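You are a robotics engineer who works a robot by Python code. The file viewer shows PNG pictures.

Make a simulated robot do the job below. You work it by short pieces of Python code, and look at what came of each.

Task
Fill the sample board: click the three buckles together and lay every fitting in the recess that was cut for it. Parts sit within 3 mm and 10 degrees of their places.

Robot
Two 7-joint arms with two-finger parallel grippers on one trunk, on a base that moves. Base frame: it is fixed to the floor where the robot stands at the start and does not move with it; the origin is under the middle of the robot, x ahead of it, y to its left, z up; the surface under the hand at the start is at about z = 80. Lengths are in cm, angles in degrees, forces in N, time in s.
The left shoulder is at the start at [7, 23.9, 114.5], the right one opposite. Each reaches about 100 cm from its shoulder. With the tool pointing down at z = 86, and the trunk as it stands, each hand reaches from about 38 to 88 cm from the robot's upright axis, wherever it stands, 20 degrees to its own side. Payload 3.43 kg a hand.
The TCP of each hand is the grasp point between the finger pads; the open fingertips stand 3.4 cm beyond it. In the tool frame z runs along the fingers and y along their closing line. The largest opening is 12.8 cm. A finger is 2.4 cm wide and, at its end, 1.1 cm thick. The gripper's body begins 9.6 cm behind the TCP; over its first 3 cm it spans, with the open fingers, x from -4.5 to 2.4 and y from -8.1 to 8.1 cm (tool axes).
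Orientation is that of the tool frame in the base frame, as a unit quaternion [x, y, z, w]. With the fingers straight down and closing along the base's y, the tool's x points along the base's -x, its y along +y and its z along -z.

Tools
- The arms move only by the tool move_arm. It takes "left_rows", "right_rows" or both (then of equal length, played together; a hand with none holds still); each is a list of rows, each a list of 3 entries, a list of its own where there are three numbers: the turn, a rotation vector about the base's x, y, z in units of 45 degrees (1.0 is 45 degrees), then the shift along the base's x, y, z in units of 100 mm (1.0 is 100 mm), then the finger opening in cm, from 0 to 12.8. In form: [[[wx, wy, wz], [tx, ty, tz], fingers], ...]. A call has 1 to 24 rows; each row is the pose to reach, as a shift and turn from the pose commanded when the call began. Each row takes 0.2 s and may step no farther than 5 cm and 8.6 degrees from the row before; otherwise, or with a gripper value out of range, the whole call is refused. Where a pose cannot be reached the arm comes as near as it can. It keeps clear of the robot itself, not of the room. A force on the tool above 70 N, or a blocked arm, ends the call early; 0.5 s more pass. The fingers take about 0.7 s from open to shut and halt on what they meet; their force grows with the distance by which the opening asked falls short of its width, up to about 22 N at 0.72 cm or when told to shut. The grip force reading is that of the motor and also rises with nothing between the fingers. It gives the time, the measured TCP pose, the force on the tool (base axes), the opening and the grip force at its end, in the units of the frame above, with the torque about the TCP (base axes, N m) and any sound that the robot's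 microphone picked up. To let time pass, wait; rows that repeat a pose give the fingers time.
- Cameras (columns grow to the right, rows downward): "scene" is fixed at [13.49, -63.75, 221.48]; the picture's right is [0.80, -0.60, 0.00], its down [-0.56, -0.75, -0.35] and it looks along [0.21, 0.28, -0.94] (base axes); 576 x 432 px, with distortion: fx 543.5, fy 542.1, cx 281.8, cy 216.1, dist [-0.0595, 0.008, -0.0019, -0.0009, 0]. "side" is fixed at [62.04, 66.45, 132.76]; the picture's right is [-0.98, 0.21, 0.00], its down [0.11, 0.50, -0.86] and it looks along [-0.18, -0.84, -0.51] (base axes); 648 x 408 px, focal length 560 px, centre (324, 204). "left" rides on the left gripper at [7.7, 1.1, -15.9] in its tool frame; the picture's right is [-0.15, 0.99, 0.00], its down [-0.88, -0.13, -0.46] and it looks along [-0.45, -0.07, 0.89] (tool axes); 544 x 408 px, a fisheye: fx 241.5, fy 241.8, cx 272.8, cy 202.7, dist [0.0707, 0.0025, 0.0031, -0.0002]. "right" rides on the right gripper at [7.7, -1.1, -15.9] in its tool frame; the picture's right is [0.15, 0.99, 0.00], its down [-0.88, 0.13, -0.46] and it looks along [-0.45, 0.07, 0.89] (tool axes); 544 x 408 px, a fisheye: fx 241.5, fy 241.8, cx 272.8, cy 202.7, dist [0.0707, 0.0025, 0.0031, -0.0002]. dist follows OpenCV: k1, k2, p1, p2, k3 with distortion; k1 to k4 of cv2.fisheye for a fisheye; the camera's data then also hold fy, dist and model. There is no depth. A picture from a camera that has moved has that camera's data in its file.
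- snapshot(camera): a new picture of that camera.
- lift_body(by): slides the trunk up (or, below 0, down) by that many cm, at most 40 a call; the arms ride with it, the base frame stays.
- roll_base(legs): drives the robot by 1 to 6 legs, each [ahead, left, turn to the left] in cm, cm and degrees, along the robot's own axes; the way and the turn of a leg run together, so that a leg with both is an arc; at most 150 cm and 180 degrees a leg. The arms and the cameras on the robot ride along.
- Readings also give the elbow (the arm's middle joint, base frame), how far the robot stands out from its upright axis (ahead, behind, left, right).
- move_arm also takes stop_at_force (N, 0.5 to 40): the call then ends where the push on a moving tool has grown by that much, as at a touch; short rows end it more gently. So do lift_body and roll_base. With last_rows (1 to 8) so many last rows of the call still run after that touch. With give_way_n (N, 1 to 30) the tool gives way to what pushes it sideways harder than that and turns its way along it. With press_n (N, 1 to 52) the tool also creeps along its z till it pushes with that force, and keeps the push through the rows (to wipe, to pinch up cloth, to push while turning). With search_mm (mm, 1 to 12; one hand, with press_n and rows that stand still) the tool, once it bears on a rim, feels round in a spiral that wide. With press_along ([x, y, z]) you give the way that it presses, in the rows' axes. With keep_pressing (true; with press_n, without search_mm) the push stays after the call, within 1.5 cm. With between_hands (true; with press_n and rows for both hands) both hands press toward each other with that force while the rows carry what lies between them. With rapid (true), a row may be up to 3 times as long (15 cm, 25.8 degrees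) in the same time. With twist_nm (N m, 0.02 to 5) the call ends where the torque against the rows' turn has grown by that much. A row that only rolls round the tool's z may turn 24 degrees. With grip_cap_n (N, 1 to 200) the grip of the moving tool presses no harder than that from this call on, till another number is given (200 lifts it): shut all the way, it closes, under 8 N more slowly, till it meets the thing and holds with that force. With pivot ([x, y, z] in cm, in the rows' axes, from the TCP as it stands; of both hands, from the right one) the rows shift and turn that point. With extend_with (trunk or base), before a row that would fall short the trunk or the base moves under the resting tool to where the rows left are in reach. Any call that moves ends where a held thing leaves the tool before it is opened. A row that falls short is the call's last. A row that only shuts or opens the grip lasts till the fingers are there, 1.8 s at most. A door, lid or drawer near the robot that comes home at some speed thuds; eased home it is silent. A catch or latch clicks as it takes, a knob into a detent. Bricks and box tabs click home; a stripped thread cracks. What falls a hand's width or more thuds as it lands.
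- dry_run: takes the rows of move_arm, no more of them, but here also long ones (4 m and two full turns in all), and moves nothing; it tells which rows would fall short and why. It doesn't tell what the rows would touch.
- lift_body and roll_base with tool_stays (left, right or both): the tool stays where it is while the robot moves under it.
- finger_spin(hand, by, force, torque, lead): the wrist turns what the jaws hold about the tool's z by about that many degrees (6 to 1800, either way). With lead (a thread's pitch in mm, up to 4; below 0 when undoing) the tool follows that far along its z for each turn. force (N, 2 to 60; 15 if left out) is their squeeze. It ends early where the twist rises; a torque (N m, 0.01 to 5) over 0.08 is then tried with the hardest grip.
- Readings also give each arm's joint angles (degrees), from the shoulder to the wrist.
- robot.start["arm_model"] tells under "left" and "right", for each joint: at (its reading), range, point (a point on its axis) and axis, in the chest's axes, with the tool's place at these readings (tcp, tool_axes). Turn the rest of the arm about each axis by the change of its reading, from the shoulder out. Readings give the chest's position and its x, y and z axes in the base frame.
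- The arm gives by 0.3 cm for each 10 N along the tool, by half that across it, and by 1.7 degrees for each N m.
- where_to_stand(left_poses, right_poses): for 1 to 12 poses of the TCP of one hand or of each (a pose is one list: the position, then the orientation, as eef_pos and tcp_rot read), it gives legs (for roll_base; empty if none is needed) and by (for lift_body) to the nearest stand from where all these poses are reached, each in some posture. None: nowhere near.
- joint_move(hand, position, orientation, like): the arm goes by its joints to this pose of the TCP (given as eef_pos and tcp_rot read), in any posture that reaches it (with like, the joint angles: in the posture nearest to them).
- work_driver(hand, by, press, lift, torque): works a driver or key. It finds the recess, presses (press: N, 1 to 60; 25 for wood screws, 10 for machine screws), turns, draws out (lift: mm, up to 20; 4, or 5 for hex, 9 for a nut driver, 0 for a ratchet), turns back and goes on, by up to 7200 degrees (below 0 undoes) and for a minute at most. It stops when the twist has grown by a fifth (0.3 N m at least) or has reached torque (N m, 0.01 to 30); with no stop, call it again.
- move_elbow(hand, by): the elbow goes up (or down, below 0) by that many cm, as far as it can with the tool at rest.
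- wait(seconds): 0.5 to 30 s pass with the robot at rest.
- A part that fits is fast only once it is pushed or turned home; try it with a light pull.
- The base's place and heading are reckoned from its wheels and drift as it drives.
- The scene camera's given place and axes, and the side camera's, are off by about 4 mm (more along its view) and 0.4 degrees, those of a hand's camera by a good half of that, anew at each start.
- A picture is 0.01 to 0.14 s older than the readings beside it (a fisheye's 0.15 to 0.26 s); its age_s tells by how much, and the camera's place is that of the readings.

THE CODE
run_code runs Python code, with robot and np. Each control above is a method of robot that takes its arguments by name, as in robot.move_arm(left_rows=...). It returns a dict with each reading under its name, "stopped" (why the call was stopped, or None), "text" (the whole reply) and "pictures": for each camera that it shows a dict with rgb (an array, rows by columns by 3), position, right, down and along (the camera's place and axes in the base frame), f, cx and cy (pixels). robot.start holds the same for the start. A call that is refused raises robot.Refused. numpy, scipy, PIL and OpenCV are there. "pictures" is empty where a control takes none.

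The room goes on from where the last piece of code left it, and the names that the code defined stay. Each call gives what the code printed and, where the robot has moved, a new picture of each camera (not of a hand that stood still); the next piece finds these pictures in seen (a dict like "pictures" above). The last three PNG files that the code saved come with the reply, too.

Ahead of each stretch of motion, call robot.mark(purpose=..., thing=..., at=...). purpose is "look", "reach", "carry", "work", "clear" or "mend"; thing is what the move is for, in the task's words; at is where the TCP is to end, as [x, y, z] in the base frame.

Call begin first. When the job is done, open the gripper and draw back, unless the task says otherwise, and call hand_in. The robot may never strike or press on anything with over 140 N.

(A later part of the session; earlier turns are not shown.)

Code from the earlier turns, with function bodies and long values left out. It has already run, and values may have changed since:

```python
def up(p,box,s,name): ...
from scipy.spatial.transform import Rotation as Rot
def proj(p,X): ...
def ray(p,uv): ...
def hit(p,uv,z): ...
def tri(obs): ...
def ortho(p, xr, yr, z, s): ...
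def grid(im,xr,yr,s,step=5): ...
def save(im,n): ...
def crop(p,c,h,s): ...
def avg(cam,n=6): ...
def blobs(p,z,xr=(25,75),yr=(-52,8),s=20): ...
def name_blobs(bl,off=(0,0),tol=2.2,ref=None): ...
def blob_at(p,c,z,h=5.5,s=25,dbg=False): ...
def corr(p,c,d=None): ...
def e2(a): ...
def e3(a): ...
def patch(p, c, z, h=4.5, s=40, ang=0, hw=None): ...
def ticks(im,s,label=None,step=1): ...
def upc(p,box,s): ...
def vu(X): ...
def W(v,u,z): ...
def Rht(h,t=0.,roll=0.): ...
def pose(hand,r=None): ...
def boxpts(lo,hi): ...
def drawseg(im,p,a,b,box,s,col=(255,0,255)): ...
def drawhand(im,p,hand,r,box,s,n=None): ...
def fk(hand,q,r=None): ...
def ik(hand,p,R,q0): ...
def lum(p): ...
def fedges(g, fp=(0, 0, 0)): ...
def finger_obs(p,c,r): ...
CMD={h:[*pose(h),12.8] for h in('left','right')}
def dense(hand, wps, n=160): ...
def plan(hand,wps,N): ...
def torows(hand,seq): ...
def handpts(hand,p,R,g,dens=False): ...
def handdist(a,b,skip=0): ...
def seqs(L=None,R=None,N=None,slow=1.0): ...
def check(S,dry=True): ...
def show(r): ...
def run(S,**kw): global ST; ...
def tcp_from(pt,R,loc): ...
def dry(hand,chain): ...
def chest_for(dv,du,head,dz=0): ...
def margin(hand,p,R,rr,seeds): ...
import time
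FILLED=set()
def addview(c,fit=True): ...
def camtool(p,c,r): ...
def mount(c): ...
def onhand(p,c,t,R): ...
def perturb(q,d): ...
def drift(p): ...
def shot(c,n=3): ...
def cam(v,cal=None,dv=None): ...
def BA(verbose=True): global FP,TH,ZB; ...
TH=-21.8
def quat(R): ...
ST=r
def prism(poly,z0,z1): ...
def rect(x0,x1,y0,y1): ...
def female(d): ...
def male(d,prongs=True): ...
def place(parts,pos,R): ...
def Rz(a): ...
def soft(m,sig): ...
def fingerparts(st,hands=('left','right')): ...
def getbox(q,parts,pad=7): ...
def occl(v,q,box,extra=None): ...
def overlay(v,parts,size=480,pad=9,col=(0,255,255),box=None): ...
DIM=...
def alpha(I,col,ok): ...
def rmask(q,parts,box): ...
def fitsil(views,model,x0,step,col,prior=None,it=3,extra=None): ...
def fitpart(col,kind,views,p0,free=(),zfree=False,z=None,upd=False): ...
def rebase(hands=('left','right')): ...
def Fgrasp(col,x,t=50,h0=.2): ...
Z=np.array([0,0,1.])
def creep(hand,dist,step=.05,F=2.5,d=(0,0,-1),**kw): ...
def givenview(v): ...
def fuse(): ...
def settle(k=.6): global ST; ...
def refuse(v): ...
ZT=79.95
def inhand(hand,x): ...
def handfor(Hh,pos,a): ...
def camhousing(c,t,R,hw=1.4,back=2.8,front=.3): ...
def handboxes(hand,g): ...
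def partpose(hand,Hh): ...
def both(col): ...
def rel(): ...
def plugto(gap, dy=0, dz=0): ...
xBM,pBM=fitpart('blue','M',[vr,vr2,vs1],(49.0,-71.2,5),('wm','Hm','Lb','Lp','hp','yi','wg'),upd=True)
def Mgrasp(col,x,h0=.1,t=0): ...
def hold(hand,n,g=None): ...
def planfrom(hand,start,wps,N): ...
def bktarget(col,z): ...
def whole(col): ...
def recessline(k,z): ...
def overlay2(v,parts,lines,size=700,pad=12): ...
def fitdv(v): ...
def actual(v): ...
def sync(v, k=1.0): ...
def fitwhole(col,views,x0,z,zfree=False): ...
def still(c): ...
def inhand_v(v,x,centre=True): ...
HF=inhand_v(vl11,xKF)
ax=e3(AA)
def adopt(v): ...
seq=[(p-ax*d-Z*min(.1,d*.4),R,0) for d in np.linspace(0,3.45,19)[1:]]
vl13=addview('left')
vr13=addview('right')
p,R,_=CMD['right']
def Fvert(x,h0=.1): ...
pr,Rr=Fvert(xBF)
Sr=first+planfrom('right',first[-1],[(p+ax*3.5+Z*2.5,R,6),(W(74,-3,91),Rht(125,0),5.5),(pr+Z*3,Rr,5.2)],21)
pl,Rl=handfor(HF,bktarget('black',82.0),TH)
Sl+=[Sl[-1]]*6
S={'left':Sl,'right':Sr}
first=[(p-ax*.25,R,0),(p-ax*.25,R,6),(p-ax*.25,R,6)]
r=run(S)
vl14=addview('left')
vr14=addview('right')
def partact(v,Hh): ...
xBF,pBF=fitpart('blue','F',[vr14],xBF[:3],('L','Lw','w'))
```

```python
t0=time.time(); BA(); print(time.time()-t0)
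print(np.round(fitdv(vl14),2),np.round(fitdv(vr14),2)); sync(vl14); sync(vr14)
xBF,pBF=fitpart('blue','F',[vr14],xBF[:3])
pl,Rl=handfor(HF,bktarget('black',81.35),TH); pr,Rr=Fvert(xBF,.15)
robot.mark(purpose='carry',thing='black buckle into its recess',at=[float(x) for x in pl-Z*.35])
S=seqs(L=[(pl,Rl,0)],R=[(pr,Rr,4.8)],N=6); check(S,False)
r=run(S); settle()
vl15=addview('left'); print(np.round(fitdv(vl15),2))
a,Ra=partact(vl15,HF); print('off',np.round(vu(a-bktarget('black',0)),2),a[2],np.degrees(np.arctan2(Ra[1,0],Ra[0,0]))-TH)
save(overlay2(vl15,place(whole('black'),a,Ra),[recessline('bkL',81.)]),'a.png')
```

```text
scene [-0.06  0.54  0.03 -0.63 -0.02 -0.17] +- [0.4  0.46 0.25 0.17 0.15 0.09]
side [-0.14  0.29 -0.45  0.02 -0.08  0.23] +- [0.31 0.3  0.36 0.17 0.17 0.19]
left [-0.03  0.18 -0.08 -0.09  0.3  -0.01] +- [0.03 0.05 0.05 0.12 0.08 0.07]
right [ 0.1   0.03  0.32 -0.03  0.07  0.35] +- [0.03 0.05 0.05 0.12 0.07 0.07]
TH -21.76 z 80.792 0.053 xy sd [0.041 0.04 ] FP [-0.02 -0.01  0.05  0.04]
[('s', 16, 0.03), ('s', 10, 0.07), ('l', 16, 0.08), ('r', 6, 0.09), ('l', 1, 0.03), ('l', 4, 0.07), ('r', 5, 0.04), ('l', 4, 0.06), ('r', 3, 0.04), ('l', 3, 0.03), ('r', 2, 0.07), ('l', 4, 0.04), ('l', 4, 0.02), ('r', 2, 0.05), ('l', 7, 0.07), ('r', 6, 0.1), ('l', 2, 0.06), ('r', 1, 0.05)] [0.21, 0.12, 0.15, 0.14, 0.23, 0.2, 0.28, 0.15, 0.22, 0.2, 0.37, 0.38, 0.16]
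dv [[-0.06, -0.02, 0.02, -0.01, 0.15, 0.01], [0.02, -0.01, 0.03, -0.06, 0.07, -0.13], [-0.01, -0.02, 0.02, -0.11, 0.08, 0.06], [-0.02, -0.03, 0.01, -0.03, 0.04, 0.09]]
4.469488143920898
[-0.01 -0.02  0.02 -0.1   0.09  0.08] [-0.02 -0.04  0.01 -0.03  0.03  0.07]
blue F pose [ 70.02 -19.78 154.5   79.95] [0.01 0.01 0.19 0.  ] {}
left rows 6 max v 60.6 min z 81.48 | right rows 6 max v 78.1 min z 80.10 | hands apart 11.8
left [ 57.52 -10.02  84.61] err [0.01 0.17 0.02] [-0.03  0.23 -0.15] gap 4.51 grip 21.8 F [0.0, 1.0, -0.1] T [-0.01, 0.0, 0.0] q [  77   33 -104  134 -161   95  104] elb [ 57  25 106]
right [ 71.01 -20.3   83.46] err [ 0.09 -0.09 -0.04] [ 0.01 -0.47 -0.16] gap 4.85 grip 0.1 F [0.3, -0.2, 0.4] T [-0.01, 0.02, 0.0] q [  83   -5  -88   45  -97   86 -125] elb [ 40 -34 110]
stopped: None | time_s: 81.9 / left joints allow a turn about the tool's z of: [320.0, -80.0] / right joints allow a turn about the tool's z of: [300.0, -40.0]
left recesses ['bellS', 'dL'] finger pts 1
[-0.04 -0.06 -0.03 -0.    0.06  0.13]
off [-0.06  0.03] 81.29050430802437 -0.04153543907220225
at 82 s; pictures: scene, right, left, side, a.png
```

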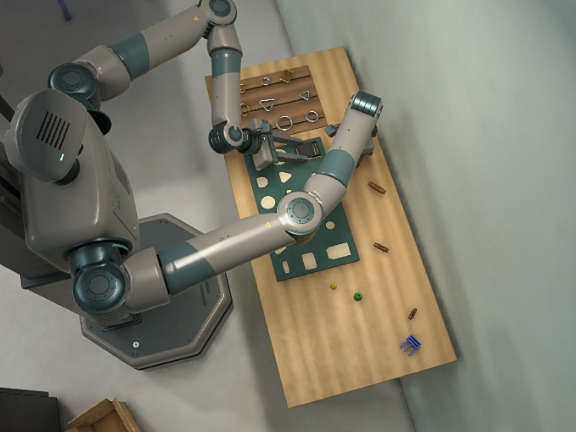

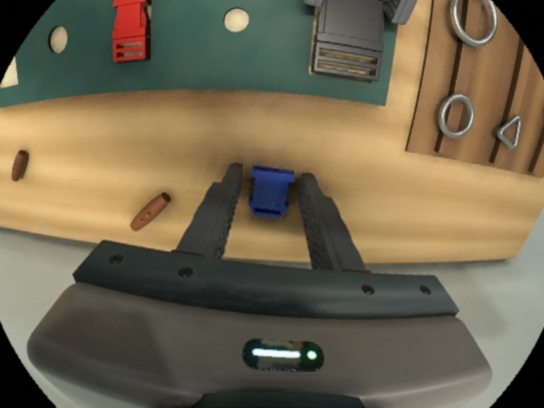

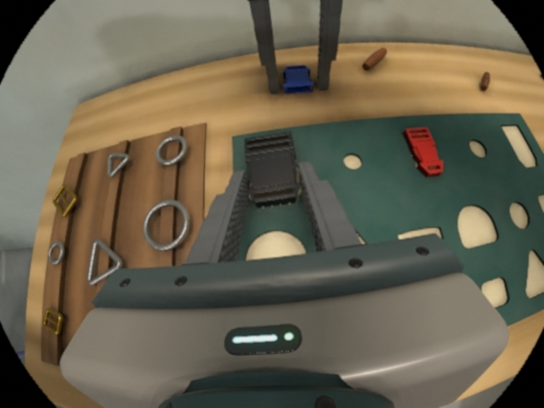

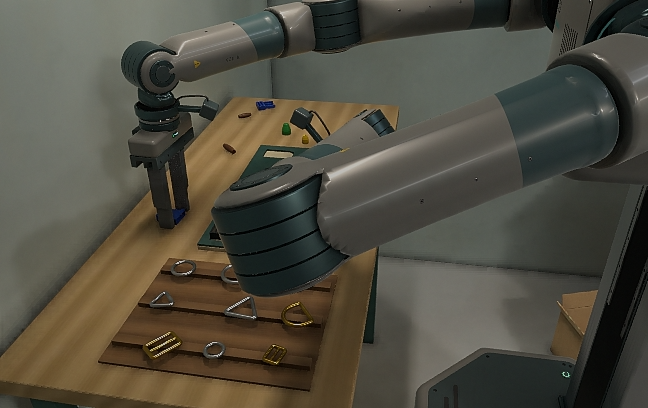

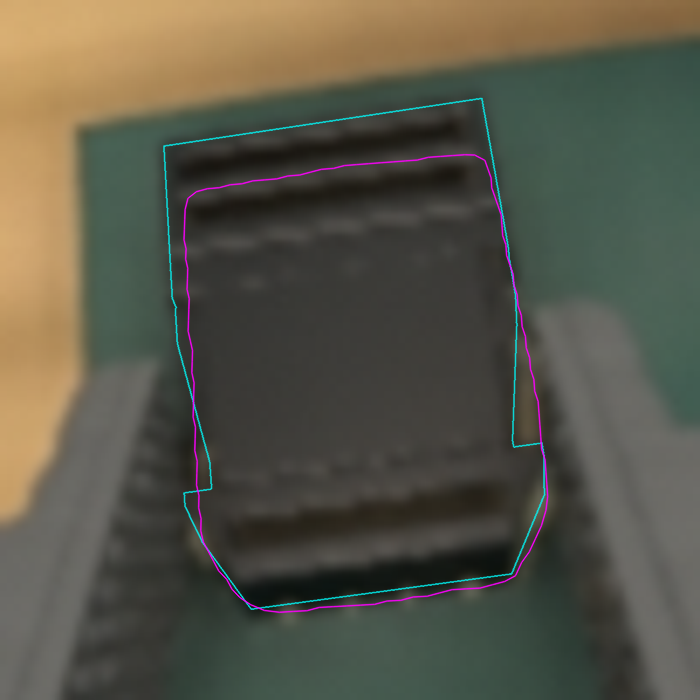

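```python
p,R,_=CMD['left']; p=p+.05*e3(TH)-.03*e3(TH+90)
r=run({'left':[(p-Z*d,R,0) for d in np.arange(.06,.75,.06)]},stop_at_force=2.5)
fuse(); t,R_=pose('left'); print('corner z',(t+R_@np.array([-1.2,0,3.4]))[2],'part z',partpose('left',HF)[0][2])
p,R,_=CMD['left']; pr,Rr,_=CMD['right']
robot.mark(purpose='clear',thing='black buckle (right hand grips the blue socket)',at=[float(x) for x in p])
r=run({'left':[(p+Z*.04,R,g) for g in(4.6,4.9,5.4,5.9,5.9)],'right':[(pr,Rr,g) for g in(4.4,4.0,0,0,0)]})
settle(); FILLED.add('bkL')
vl16=addview('left'); fitdv(vl16); vr16=addview('right'); fitdv(vr16); vl16['off']=vr16['off']=True
bx=(225,120,325,220); bxr=(290,0,410,100)
save(np.hstack([upc(vl15['p'],bx,6),upc(vl16['p'],bx,6),upc(vr16['p'],bxr,6)]),'a.png')
xBF,pBF=fitpart('blue','F',[vr16],xBF[:3]); HB=inhand_v(vr16,xBF); print(HB)
```

```text
left [ 57.44 -10.21  84.32] err [0. 0. 0.] [0. 0. 0.] gap 4.51 grip 21.8 F [-0.5, -0.2, 0.9] T [0.02, -0.05, -0.03] q [  77   33 -105  134 -162   95  104] elb [ 57  26 106]
right [ 70.99 -20.28  83.43] err [ 0.02 -0.05 -0.05] [ 0.05 -0.26  0.13] gap 4.85 grip 0.0 F [-1.4, -0.2, -0.1] T [-0.02, 0.03, 0.02] q [  83   -5  -88   45  -97   86 -125] elb [ 39 -34 110]
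stopped: stopped in row 9 (left hand): the force on the tool changed by as much as was asked; the commanded pose now lies on the row's line, as far along as the tool got | time_s: 84.6 / left joints allow a turn about the tool's z of: [320.0, -80.0] / stopped in row 9 (left hand): the force on the tool changed by as much as was asked; the commanded pose now lies on the row's line, as far along as the tool got
corner z 81.19855973696458 part z 81.0694522377817
left [ 57.55 -10.21  84.36] err [0.11 0.   0.  ] [0.2  0.16 0.48] gap 5.9 grip 0.1 F [0.3, 0.1, 1.5] T [-0.03, 0.01, -0.01] q [  77   33 -104  133 -161   95  104] elb [ 57  25 105]
right [ 71.04 -20.3   83.49] err [ 0.07 -0.07  0.01] [-0.1   0.12  0.02] gap 3.43 grip 22.3 F [0.7, 0.7, 0.4] T [-0.02, -0.04, 0.0] q [  83   -6  -88   45  -97   87 -126] elb [ 40 -34 110]
stopped: None | time_s: 87.2 / left joints allow a turn about the tool's z of: [320.0, -80.0] / right joints allow a turn about the tool's z of: [300.0, -40.0]
left recesses ['bellS', 'dL'] finger pts 1
right recesses ['bellS'] finger pts 0
blue F pose [ 70.08 -19.91 154.45  79.95] [0.01 0.01 0.22 0.  ] {}
(array([0.9839401 , 0.02340881, 3.68576766]), array([[ 9.99994194e-01, -1.40085045e-03, -3.10624322e-03],
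       [-1.40106621e-03, -9.99999016e-01, -6.72843178e-05],
       [-3.10614591e-03,  7.16359796e-05, -9.99995173e-01]]))
at 88 s; pictures: scene, right, left, side, a.png
```

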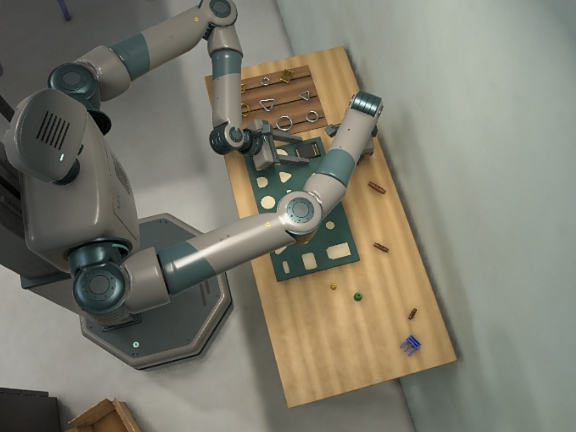

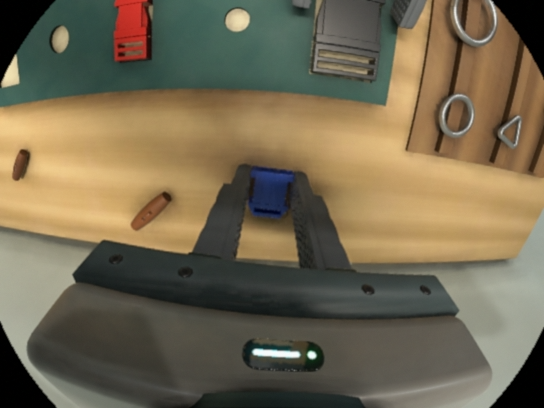

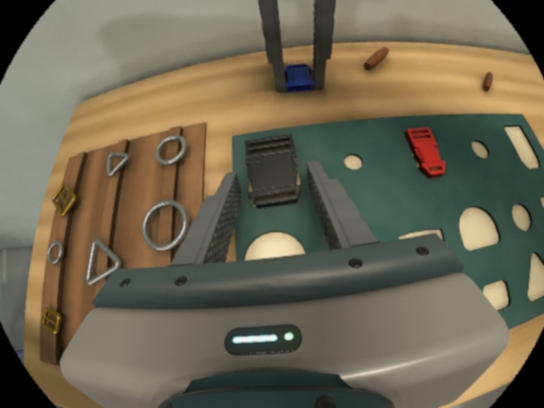

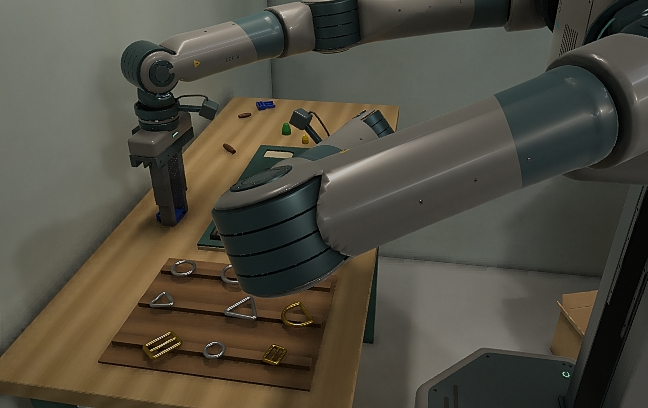

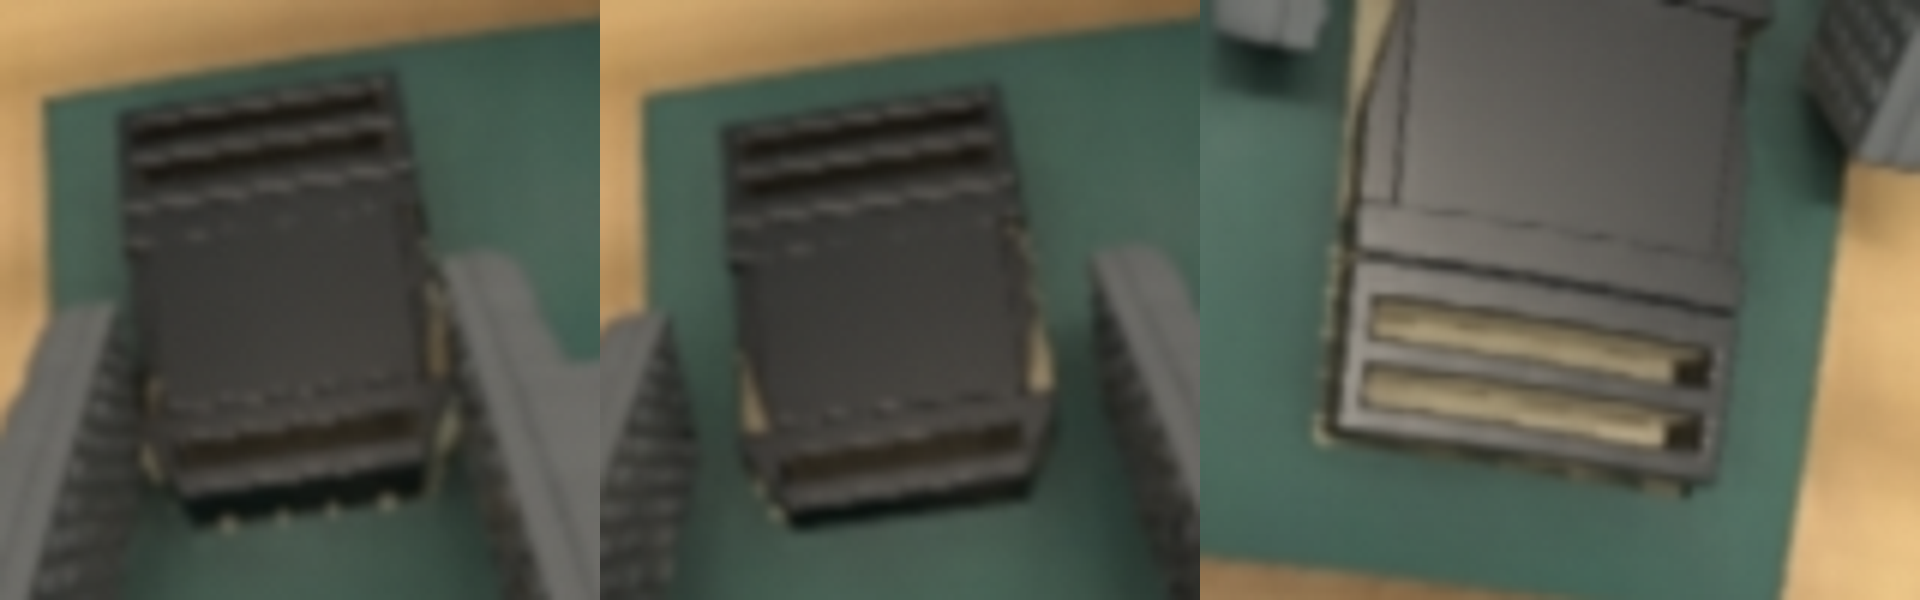

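```python
sync(vr16,.7)
JB=W(72.6,-12.5,ZT); aB=TH-3
p,R,_=CMD['right']; pe,Re=handfor(HB,JB+Z*.5,aB)
pm,Rm=handfor(HB,W(71.5,-4,ZT+4.5),62)
p0,R0,_=CMD['left']
Sr=plan('right',[(p+Z*3-e3(TH)*.7,Rz(-15)@R,0),(pm,Rm,0),(pe+Z*2.5,Rz(12)@Re,0),(pe,Re,0)],24)
Sl=plan('left',[(p0+Z*4,R0,5.9),(W(56,6,89.5),Rht(TH-4,48),5.4)],14); Sl+=[Sl[-1]]*10
S={'left':Sl,'right':Sr}; check(S)
print([round(float(np.degrees(Rot.from_matrix(b[1]@a[1].T).magnitude())),1) for a,b in zip([tuple(CMD['right'])]+Sr,Sr)])
print([np.round([*vu(s[0]),s[0][2]],1).tolist() for s in Sr])
```

```text
left rows 24 max v 60.6 min z 81.33 | right rows 24 max v 81.6 min z 80.53 | hands apart 10.6
every row is in reach
[1.6, 4.7, 7.7, 8.4, 8.4, 8.4, 8.4, 8.4, 8.4, 8.4, 8.4, 8.4, 8.4, 8.4, 8.4, 8.4, 8.4, 8.4, 8.4, 8.4, 8.4, 7.7, 4.7, 1.6]
[[73.4, 7.4, 83.9], [73.1, 7.4, 84.9], [72.8, 7.3, 86.2], [72.6, 6.2, 86.8], [72.5, 4.9, 86.9], [72.3, 3.5, 87.1], [72.2, 2.2, 87.3], [72.0, 0.9, 87.4], [71.9, -0.5, 87.6], [71.7, -1.8, 87.8], [71.6, -3.2, 87.9], [71.4, -4.5, 88.1], [71.4, -5.5, 88.0], [71.4, -6.4, 87.9], [71.4, -7.2, 87.7], [71.5, -8.0, 87.5], [71.5, -8.9, 87.4], [71.5, -9.7, 87.2], [71.6, -10.5, 87.0], [71.6, -11.4, 86.8], [71.6, -12.2, 86.6], [71.6, -12.4, 85.4], [71.6, -12.4, 84.5], [71.6, -12.4, 84.1]]
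at 88 s; pictures: scene, side
```

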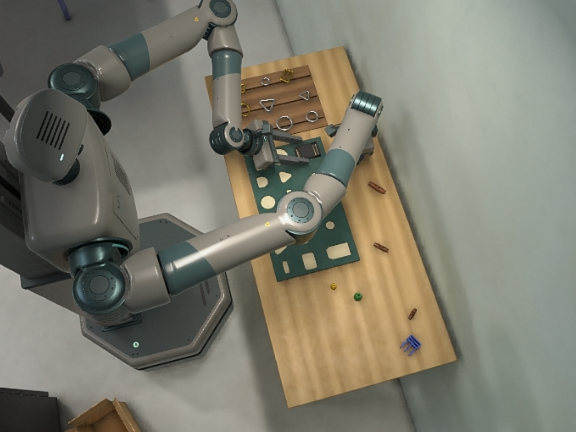

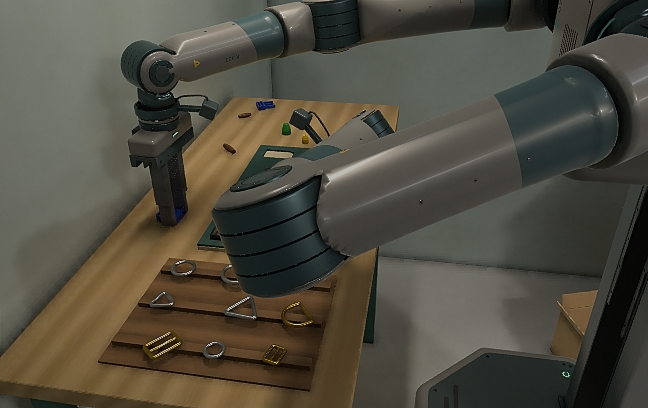

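```python
robot.mark(purpose='carry',thing='blue buckle socket, turned round for the left hand',at=[float(x) for x in pe-Z*.5])
r=run(S); fuse()
dz=partpose('right',HB)[0][2]-ZT; print('above table',dz)
p,R,_=CMD['right']; d=(dz+.5)/2-.02
r=run({'right':[(p-Z*d*.4,R,0),(p-Z*d*.8,R,0),(p-Z*d,R,0),(p-Z*d,R,0),(p-Z*d,R,4.0),(p-Z*d,R,4.9)]})
settle(); vr17=addview('right'); fitdv(vr17); vr17['off']=True
xBF,pBF=fitpart('blue','F',[vr17],[*JB[:2],aB]); print(JB,aB)
p,R,_=CMD['right']
def MgraspBack(x,t=4,h0=.1):
    R=Rht(x[2],t); c=np.array([x[0],x[1],ZT+h0])+.35*e3(x[2]); return tcp_from(c,R,(-1.2,0,3.4)),R
pr,Rr=MgraspBack(xBM); pl,Rl=Fgrasp('blue',xBF); p0,R0,_=CMD['left']
Sr=plan('right',[(p+Z*4.5-e3(TH)*.5,R,4.9),(pr+Z*6-e3(TH)*1.5,Rht(0,4),5.2),(pr+Z*2.5,Rr,5.2)],20)
Sl=hold('left',6)+plan('left',[(pl+Z*4.5-e3(TH)*2,Rl,5.2),(pl+Z*1.5-e3(TH)*.3,Rl,5.2)],14)
S={'left':Sl,'right':Sr}; check(S)
```

```text
left [ 54.12 -15.21  89.5 ] err [-0.11 -0.02  0.  ] [ 0.01 -0.4   0.27] gap 5.41 grip 0.1 F [-0.5, -0.7, -0.2] T [0.01, -0.02, -0.01] q [  81   26  -99  135 -152  100  104] elb [ 58  19 108]
right [ 61.86 -37.93  83.94] err [-0.06  0.17 -0.2 ] [-0.04  0.54  0.36] gap 3.43 grip 22.1 F [-0.5, 0.0, -0.7] T [0.0, 0.03, -0.01] q [  79   21  -81   73 -101   92   53] elb [ 31 -51 107]
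stopped: None | time_s: 93.6 / left joints allow a turn about the tool's z of: [320.0, -100.0] / right joints allow a turn about the tool's z of: [120.0, -220.0]
above table 0.3028028553258082
left [ 54.11 -15.21  89.5 ] err [-0.12 -0.02  0.  ] [ 0.01 -0.4   0.27] gap 5.41 grip 0.0 F [0.0, 0.2, -0.3] T [-0.02, -0.01, 0.02] q [  81   26  -99  135 -152  100  104] elb [ 58  19 108]
right [ 61.82 -38.06  83.6 ] err [-0.1   0.04 -0.16] [-0.12  0.2  -0.11] gap 4.92 grip 0.2 F [-0.2, 0.7, 0.0] T [-0.01, -0.03, 0.03] q [  79   21  -81   73 -102   92   54] elb [ 30 -51 108]
stopped: None | time_s: 95.3 / right joints allow a turn about the tool's z of: [120.0, -220.0]
right recesses [] finger pts 14
blue F pose [ 62.77 -38.45 -24.    79.95] [0.   0.01 0.16 0.  ] {}
[ 62.790561   -38.52733379  79.95      ] -24.76345316997022
left rows 20 max v 71.0 min z 81.65 | right rows 20 max v 81.5 min z 80.47 | hands apart 13.9
every row is in reach
at 96 s; pictures: scene, right, left, side
```

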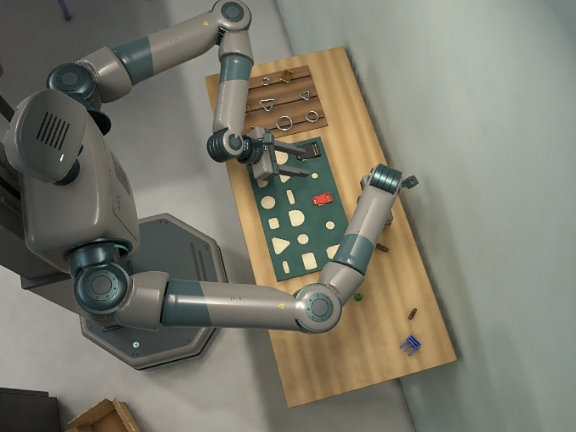

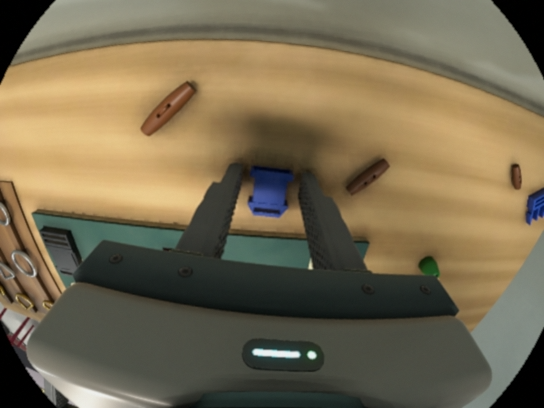

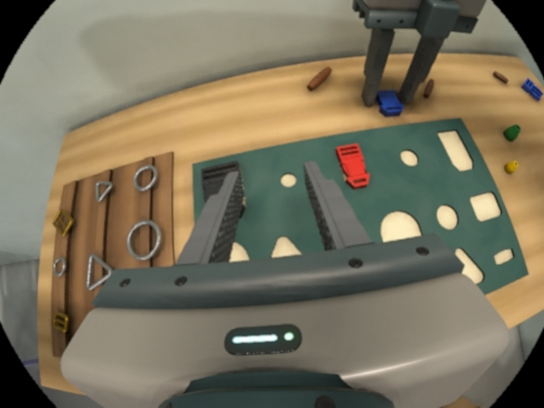

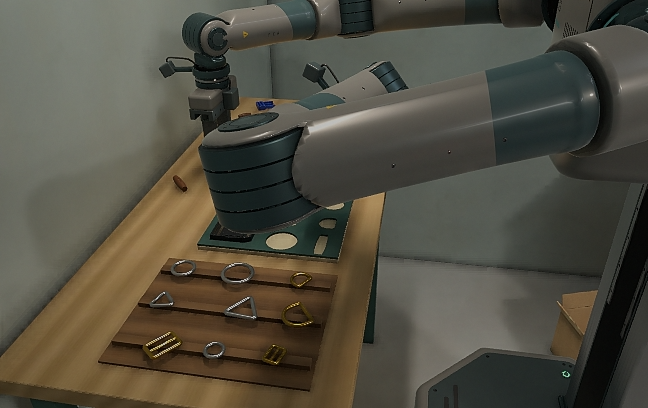

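```python
robot.mark(purpose='reach',thing='blue buckle plug and socket',at=[float(x) for x in pr])
r=run(S); settle(); show(ST)
vl18=addview('left'); vr18=addview('right'); print(np.round(fitdv(vl18),2),np.round(fitdv(vr18),2))
xBF,pBF=fitpart('blue','F',[vl18],xBF[:3]); xBM,pBM=fitpart('blue','M',[vr18],xBM[:3],('Lb','Lp'))
save(np.hstack([overlay(vl18,pBF,700,12),overlay(vr18,pBM,700,12)]),'a.png')
```

```text
left [ 58.15 -36.39  84.63] err [ 0.01  0.01 -0.12] [ 0.35 -0.11 -0.56] gap 5.31 grip 0.1 F [-0.3, 0.1, 0.1] T [0.03, 0.03, -0.02] q [  78    2  -99   95 -153   87   98] elb [ 54   3 106]
right [ 50.86 -70.75  86.17] err [0.06 0.09 0.14] [0.11 0.33 0.25] gap 5.12 grip 0.1 F [-0.5, -1.6, 0.2] T [0.02, 0.01, -0.04] q [ 80  47 -78  63 -98  87 -13] elb [ 16 -63 110]
stopped: None | time_s: 101.0 / left joints allow a turn about the tool's z of: [310.0, -90.0] / right joints allow a turn about the tool's z of: [180.0, -150.0]
left [ 58.18 -36.41  84.71] err [ 0.02 -0.   -0.02] [ 0.12 -0.06 -0.21] gap 5.31 grip 0.1 F [0.2, 0.3, 0.4] T [0.01, 0.0, 0.01] q [  78    2  -99   95 -153   87   98] elb [ 54   3 106]
right [ 50.85 -70.69  86.09] err [0.02 0.06 0.03] [0.04 0.12 0.11] gap 5.12 grip 0.1 F [-0.7, 1.0, 0.1] T [-0.01, -0.03, 0.0] q [ 80  47 -78  63 -98  87 -13] elb [ 16 -63 110]
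stopped: None | time_s: 101.5
left recesses [] finger pts 19
right recesses [] finger pts 16
[0. 0. 0. 0. 0. 0.] [0. 0. 0. 0. 0. 0.]
blue F pose [ 62.89 -38.48 -24.54  79.95] [0.01 0.01 0.21 0.  ] {}
blue M pose [ 49.42 -70.82   5.77  79.95] [0.01 0.   0.14 0.  ] {'Lb': (1.81, 0.01), 'Lp': (2.65, 0.02)}
at 102 s; pictures: scene, right, left, side, a.png
```

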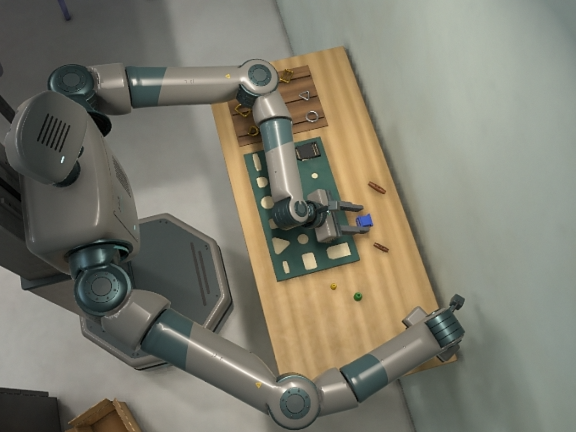

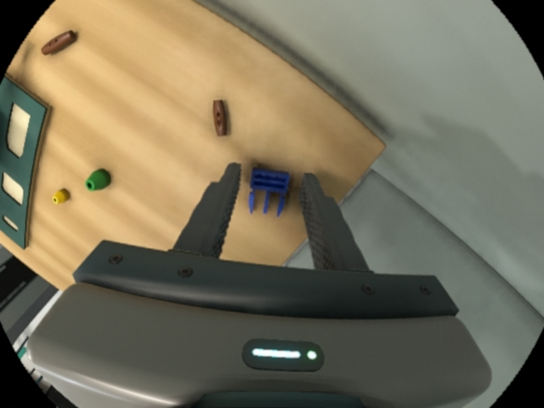

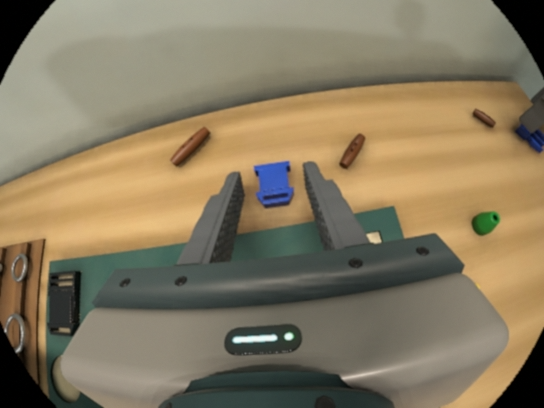

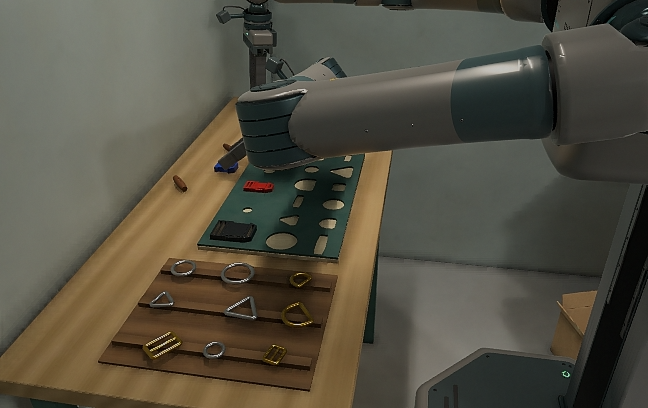

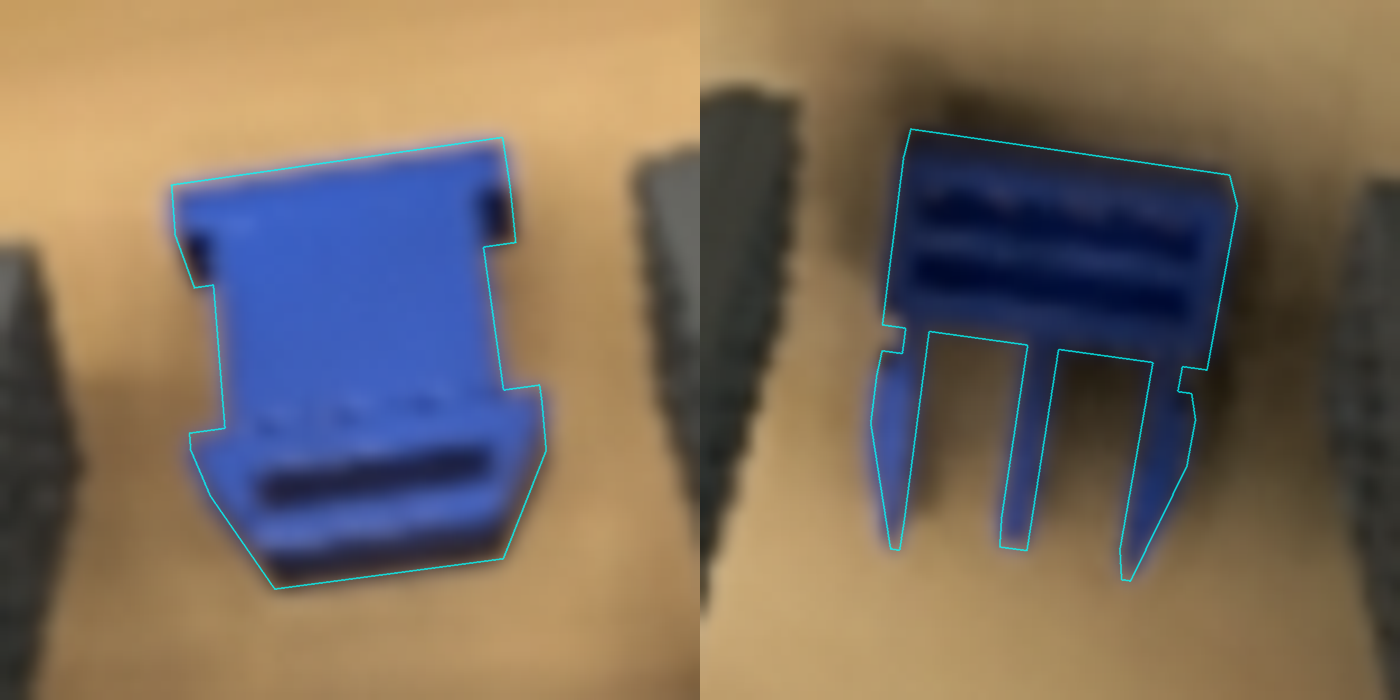

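```python
pr,Rr=MgraspBack(xBM,h0=.12); pl,Rl=Fgrasp('blue',xBF,h0=.25)
S=seqs(L=[(pl,Rl,4.7)],R=[(pr,Rr,4.7)],N=6)
for h in S: S[h]+=[(*S[h][-1][:2],g) for g in(4.2,0,0)]
r=run(S); settle(); show(ST)
vl19=addview('left'); vr19=addview('right'); fitdv(vl19); fitdv(vr19)
xBF,pBF=fitpart('blue','F',[vl19],xBF[:3]); xBM,pBM=fitpart('blue','M',[vr19],xBM[:3])
HF=inhand_v(vl19,xBF); HM=inhand_v(vr19,xBM); print(HF,HM)
save(np.hstack([overlay(vl19,pBF,700,12),overlay(vr19,pBM,700,12)]),'a.png')
AA=TH-50; ax=e3(AA); J=W(63,-14,85.5)
pl,Rl=handfor(HF,J,AA); pr,Rr=handfor(HM,J+ax*(DIM['blue']['Lp']+.6),AA)
print('closed clearance',handdist((pl,Rl,3.4),(*handfor(HM,J,AA),3.4)))
p0,R0,_=CMD['left']; p1,R1,_=CMD['right']
S=seqs(L=[(p0+Z*4.5,R0,0),(pl,Rl,0)],R=[(p1+Z*6-e3(TH)*1.5,R1,0),(pr+ax*4+Z*.3,Rr,0),(pr,Rr,0)],N=20); check(S)
```

```text
left [ 58.56 -36.52  83.36] err [ 0.01 -0.02  0.06] [0.03 0.12 0.2 ] gap 3.41 grip 22.0 F [0.3, 0.7, -0.1] T [0.03, 0.04, -0.01] q [  77    2 -100   94 -154   86   98] elb [ 53   3 105]
right [ 50.82 -70.85  83.62] err [ 0.1  -0.17  0.07] [-0.08 -0.14 -0.04] gap 3.41 grip 22.1 F [0.9, 0.8, 0.0] T [0.0, 0.01, -0.02] q [ 78  47 -78  62 -98  85 -13] elb [ 16 -63 109]
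stopped: None | time_s: 104.4 / left joints allow a turn about the tool's z of: [310.0, -80.0] / right joints allow a turn about the tool's z of: [180.0, -150.0]
left [ 58.52 -36.56  83.34] err [-0.02 -0.02  0.01] [-0.02  0.04  0.07] gap 3.41 grip 22.1 F [-0.4, -0.5, 0.5] T [0.02, 0.0, -0.03] q [  77    2 -100   94 -154   86   98] elb [ 53   3 105]
right [ 50.84 -70.76  83.67] err [ 0.05 -0.03  0.05] [-0.02 -0.06 -0.01] gap 3.41 grip 21.6 F [0.1, 0.1, 0.5] T [0.0, 0.03, -0.01] q [ 78  47 -78  62 -98  85 -13] elb [ 16 -63 109]
stopped: None | time_s: 104.9
left recesses [] finger pts 0
right recesses [] finger pts 0
blue F pose [ 62.96 -38.59 -24.93  79.95] [0.01 0.01 0.22 0.  ] {}
blue M pose [ 49.44 -70.98   4.27  79.95] [0.   0.01 0.19 0.  ] {}
(array([0.55224859, 0.00977249, 5.9176483 ]), array([[ 0.64377807,  0.00728762,  0.76517755],
       [ 0.00970447, -0.99995199,  0.00135882],
       [ 0.76515071,  0.00655086, -0.64381789]])) (array([-1.68326077,  0.07620829,  3.6034548 ]), array([[ 9.97044166e-01,  2.57796308e-02,  7.23763848e-02],
       [ 2.57542774e-02, -9.99667479e-01,  1.28365698e-03],
       [ 7.23854104e-02,  5.84138793e-04, -9.97376564e-01]]))
closed clearance 1.7903183352763048
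left rows 20 max v 71.3 min z 80.35 | right rows 20 max v 81.2 min z 80.37 | hands apart 5.1
every row is in reach
at 105 s; pictures: scene, right, left, side, a.png
```

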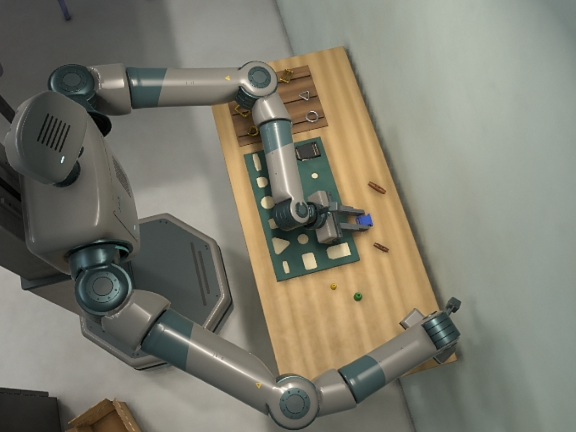

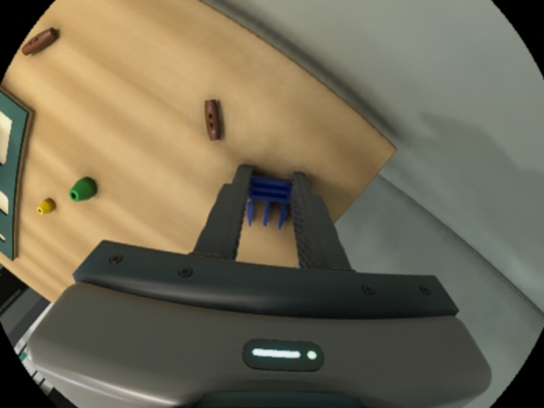

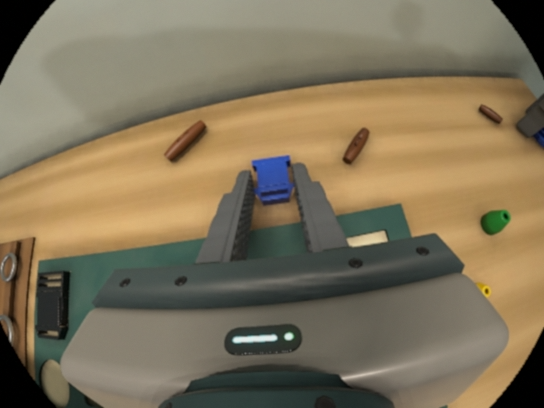

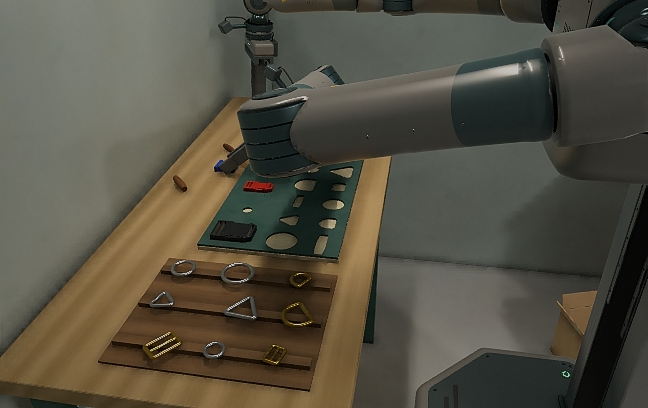

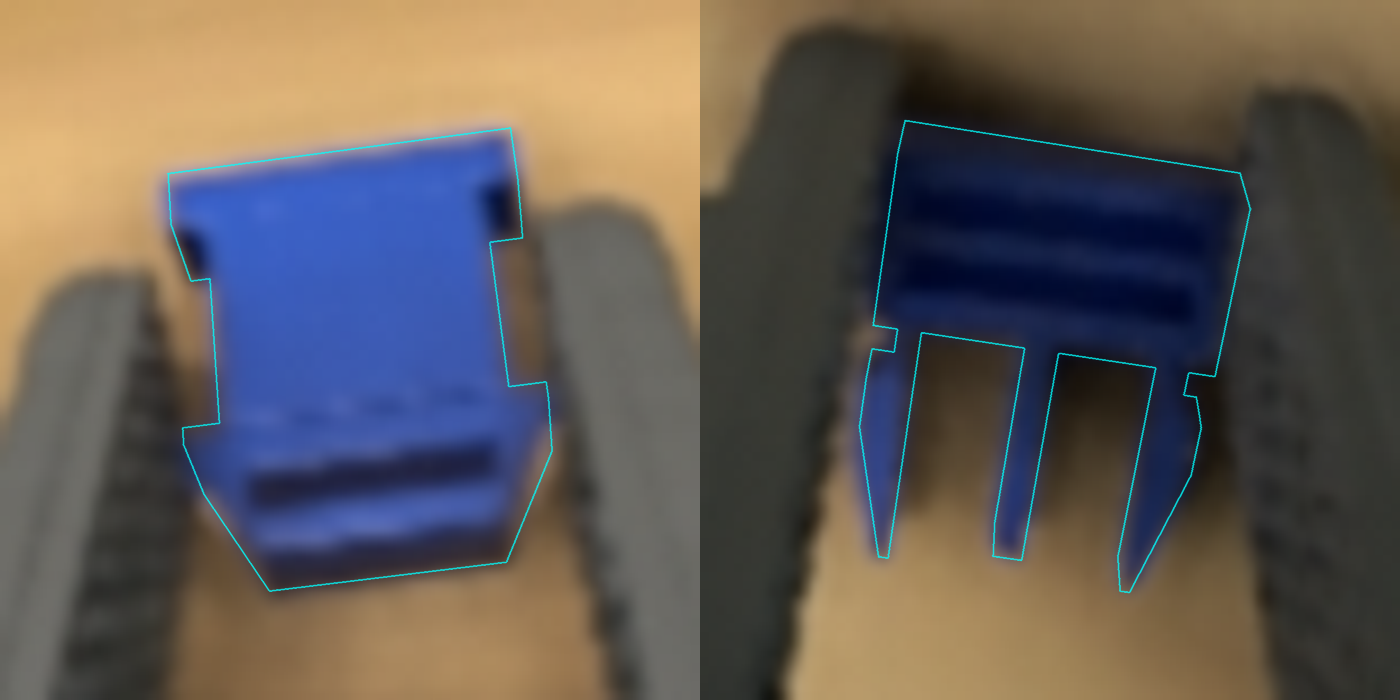

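```python
t,R=actual(vr19); hd=np.degrees(np.arctan2(R[1,0],R[0,0]))
HM=inhand_v(vr19,[xBM[0],xBM[1],hd,ZT]); HM[0][1]=0; HM[0][0]+=.03
HF=inhand_v(vl19,[xBF[0],xBF[1],xBF[2]+.3,ZT])
pl,Rl=handfor(HF,J,AA); pr,Rr=handfor(HM,J+ax*(DIM['blue']['Lp']+.6)-Z*.08,AA)
S=seqs(L=[(p0+Z*4.5,R0,0),(pl,Rl,0)],R=[(p1+Z*6-e3(TH)*1.5,R1,0),(pr+ax*4+Z*.3,Rr,0),(pr,Rr,0)],N=20)
robot.mark(purpose='carry',thing='blue buckle halves, in line with each other',at=[float(x) for x in pr])
r=run(S); settle(); show(ST)
vl20=addview('left'); vr20=addview('right'); rel()
print(np.round(fitdv(vl20),2),np.round(fitdv(vr20),2)); adopt(vl20); adopt(vr20); rel()
save(np.hstack([overlay(vl20,both('blue'),700,8),overlay(vr20,both('blue'),700,8)]),'a.png')
```

```text
left [ 51.64 -31.64  88.86] err [-0.14  0.08 -0.03] [ 0.1   0.08 -0.07] gap 3.41 grip 21.6 F [-0.3, 0.2, 0.3] T [-0.01, 0.02, -0.01] q [  86   21 -103  116 -146   50   68] elb [ 58  16 111]
right [ 54.75 -40.78  89.14] err [-0.02 -0.02  0.01] [ 0.18  0.29 -0.01] gap 3.41 grip 21.5 F [0.4, -0.2, 0.3] T [-0.01, 0.0, 0.0] q [  79   31  -76   93 -103  100  109] elb [ 26 -57 109]
stopped: None | time_s: 109.7 / left joints allow a turn about the tool's z of: [280.0, -180.0] / right joints allow a turn about the tool's z of: [70.0, -280.0]
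left [ 51.72 -31.67  88.82] err [-0.02  0.02 -0.03] [0.03 0.02 0.02] gap 3.41 grip 22.0 F [-0.8, 0.1, -0.8] T [0.01, -0.01, 0.01] q [  86   21 -103  116 -146   50   68] elb [ 58  16 111]
right [ 54.74 -40.73  89.09] err [-0.02  0.01 -0.02] [ 0.05  0.1  -0.  ] gap 3.41 grip 22.1 F [-0.6, 0.9, -0.5] T [-0.03, 0.01, 0.03] q [  79   31  -76   93 -103  100  109] elb [ 26 -57 109]
stopped: None | time_s: 110.2
left recesses ['slL', 'togS'] finger pts 0
right recesses [] finger pts 0
plug in socket frame [ 3.27 -0.   -0.04] rot [-0.16  0.11 -0.06]
[-0.03 -0.05  0.01 -0.07  0.05  0.08] [0. 0. 0. 0. 0. 0.]
plug in socket frame [ 3.23  0.04 -0.05] rot [-0.1   0.16 -0.13]
at 110 s; pictures: scene, right, left, side, a.png
```

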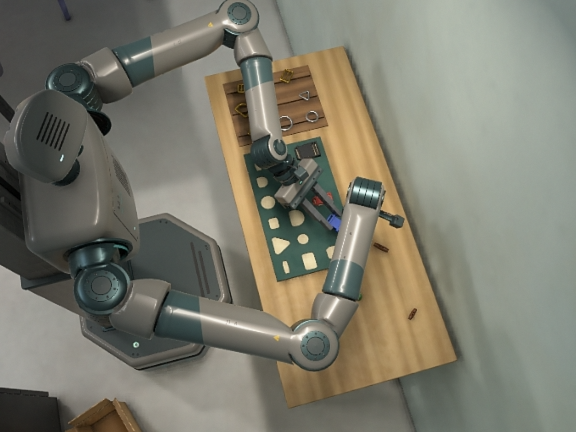

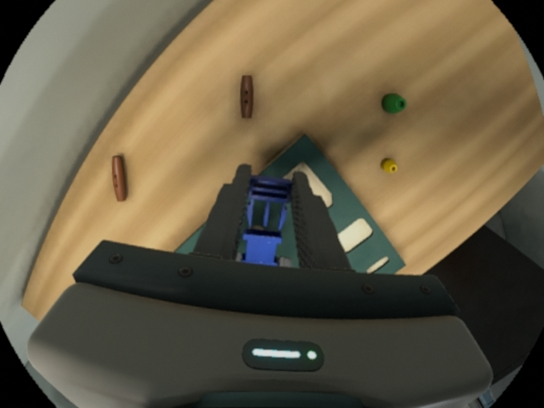

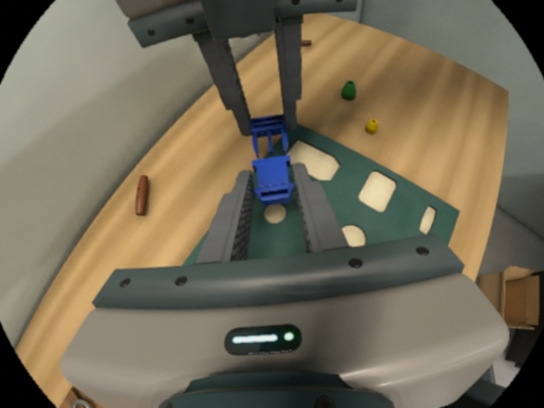

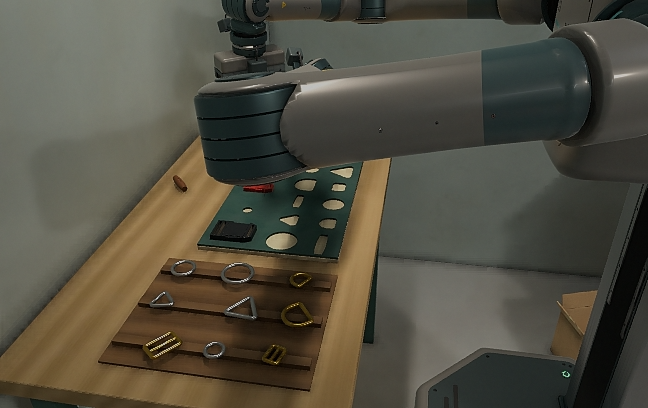

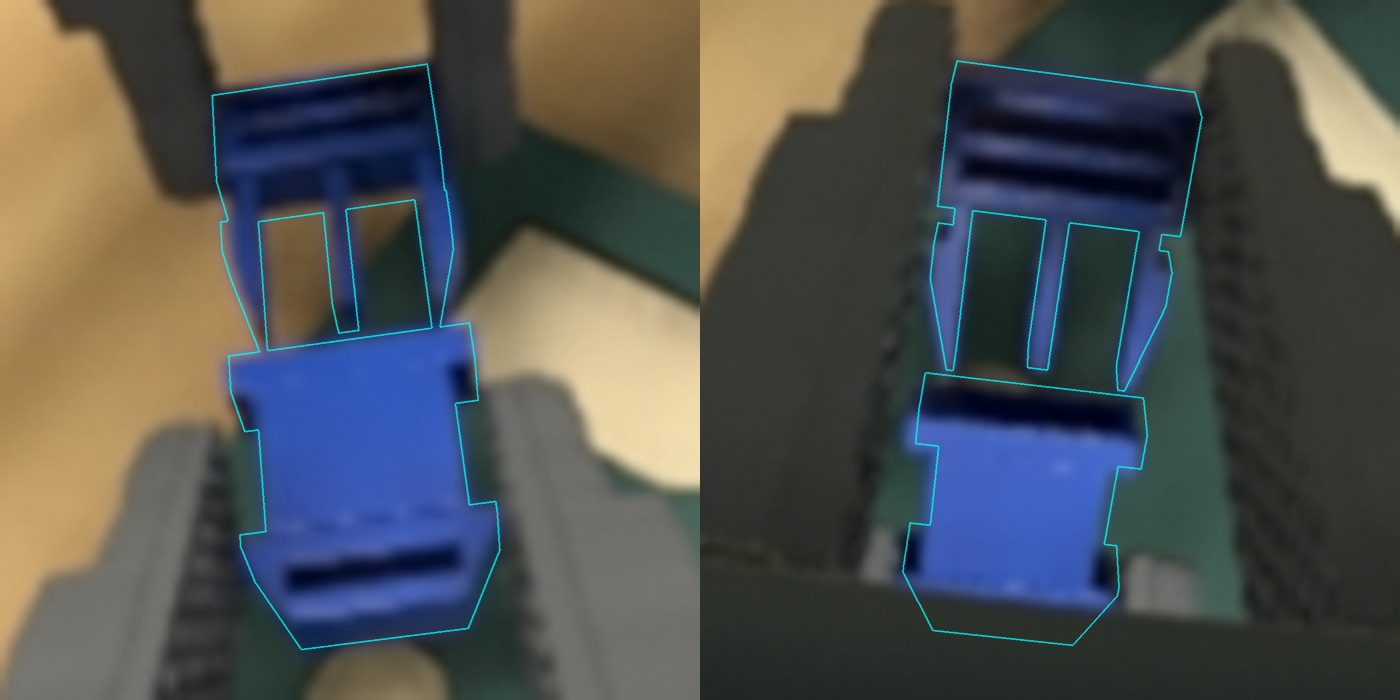

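```python
robot.mark(purpose='work',thing='blue buckle: click the plug into the socket',at=[float(x) for x in plugto(0)[0]])
Lp=DIM['blue']['Lp']
seq=[(*plugto(Lp+g,.11,-.1),0) for g in(.5,.35,.2,.05,-.1,-.25,-.4,-.4,-.4)]
r=run({'right':seq},stop_at_force=4)
print(r.get('right_mean force'),r.get('left_mean force')); fuse(); rel()
vl21=addview('left'); vr21=addview('right'); vl21['off']=vr21['off']=True
save(np.hstack([overlay(vl21,both('blue'),700,8),overlay(vr21,both('blue'),700,8)]),'a.png')
```

```text
left [ 51.64 -31.64  88.86] err [-0.11  0.05  0.01] [0.04 0.11 0.05] gap 3.41 grip 22.1 F [0.8, -0.4, -0.4] T [0.01, 0.03, 0.01] q [  86   21 -103  116 -146   50   68] elb [ 58  16 111]
right [ 54.52 -39.9   89.05] err [ 0.01 -0.12 -0.02] [ 0.12  0.35 -0.14] gap 3.41 grip 22.3 F [1.0, 0.3, 0.0] T [0.04, 0.01, -0.01] q [  79   31  -76   94 -103  100  110] elb [ 26 -56 108]
stopped: None | time_s: 112.2 / right joints allow a turn about the tool's z of: [60.0, -280.0]
[-0.08, 0.12, 0.46] [0.26, 0.2, -0.1]
plug in socket frame [ 2.34 -0.02 -0.07] rot [-0.19  0.07 -0.18]
left recesses ['slL', 'togS'] finger pts 0
right recesses [] finger pts 0
at 112 s; pictures: scene, right, side, a.png
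```

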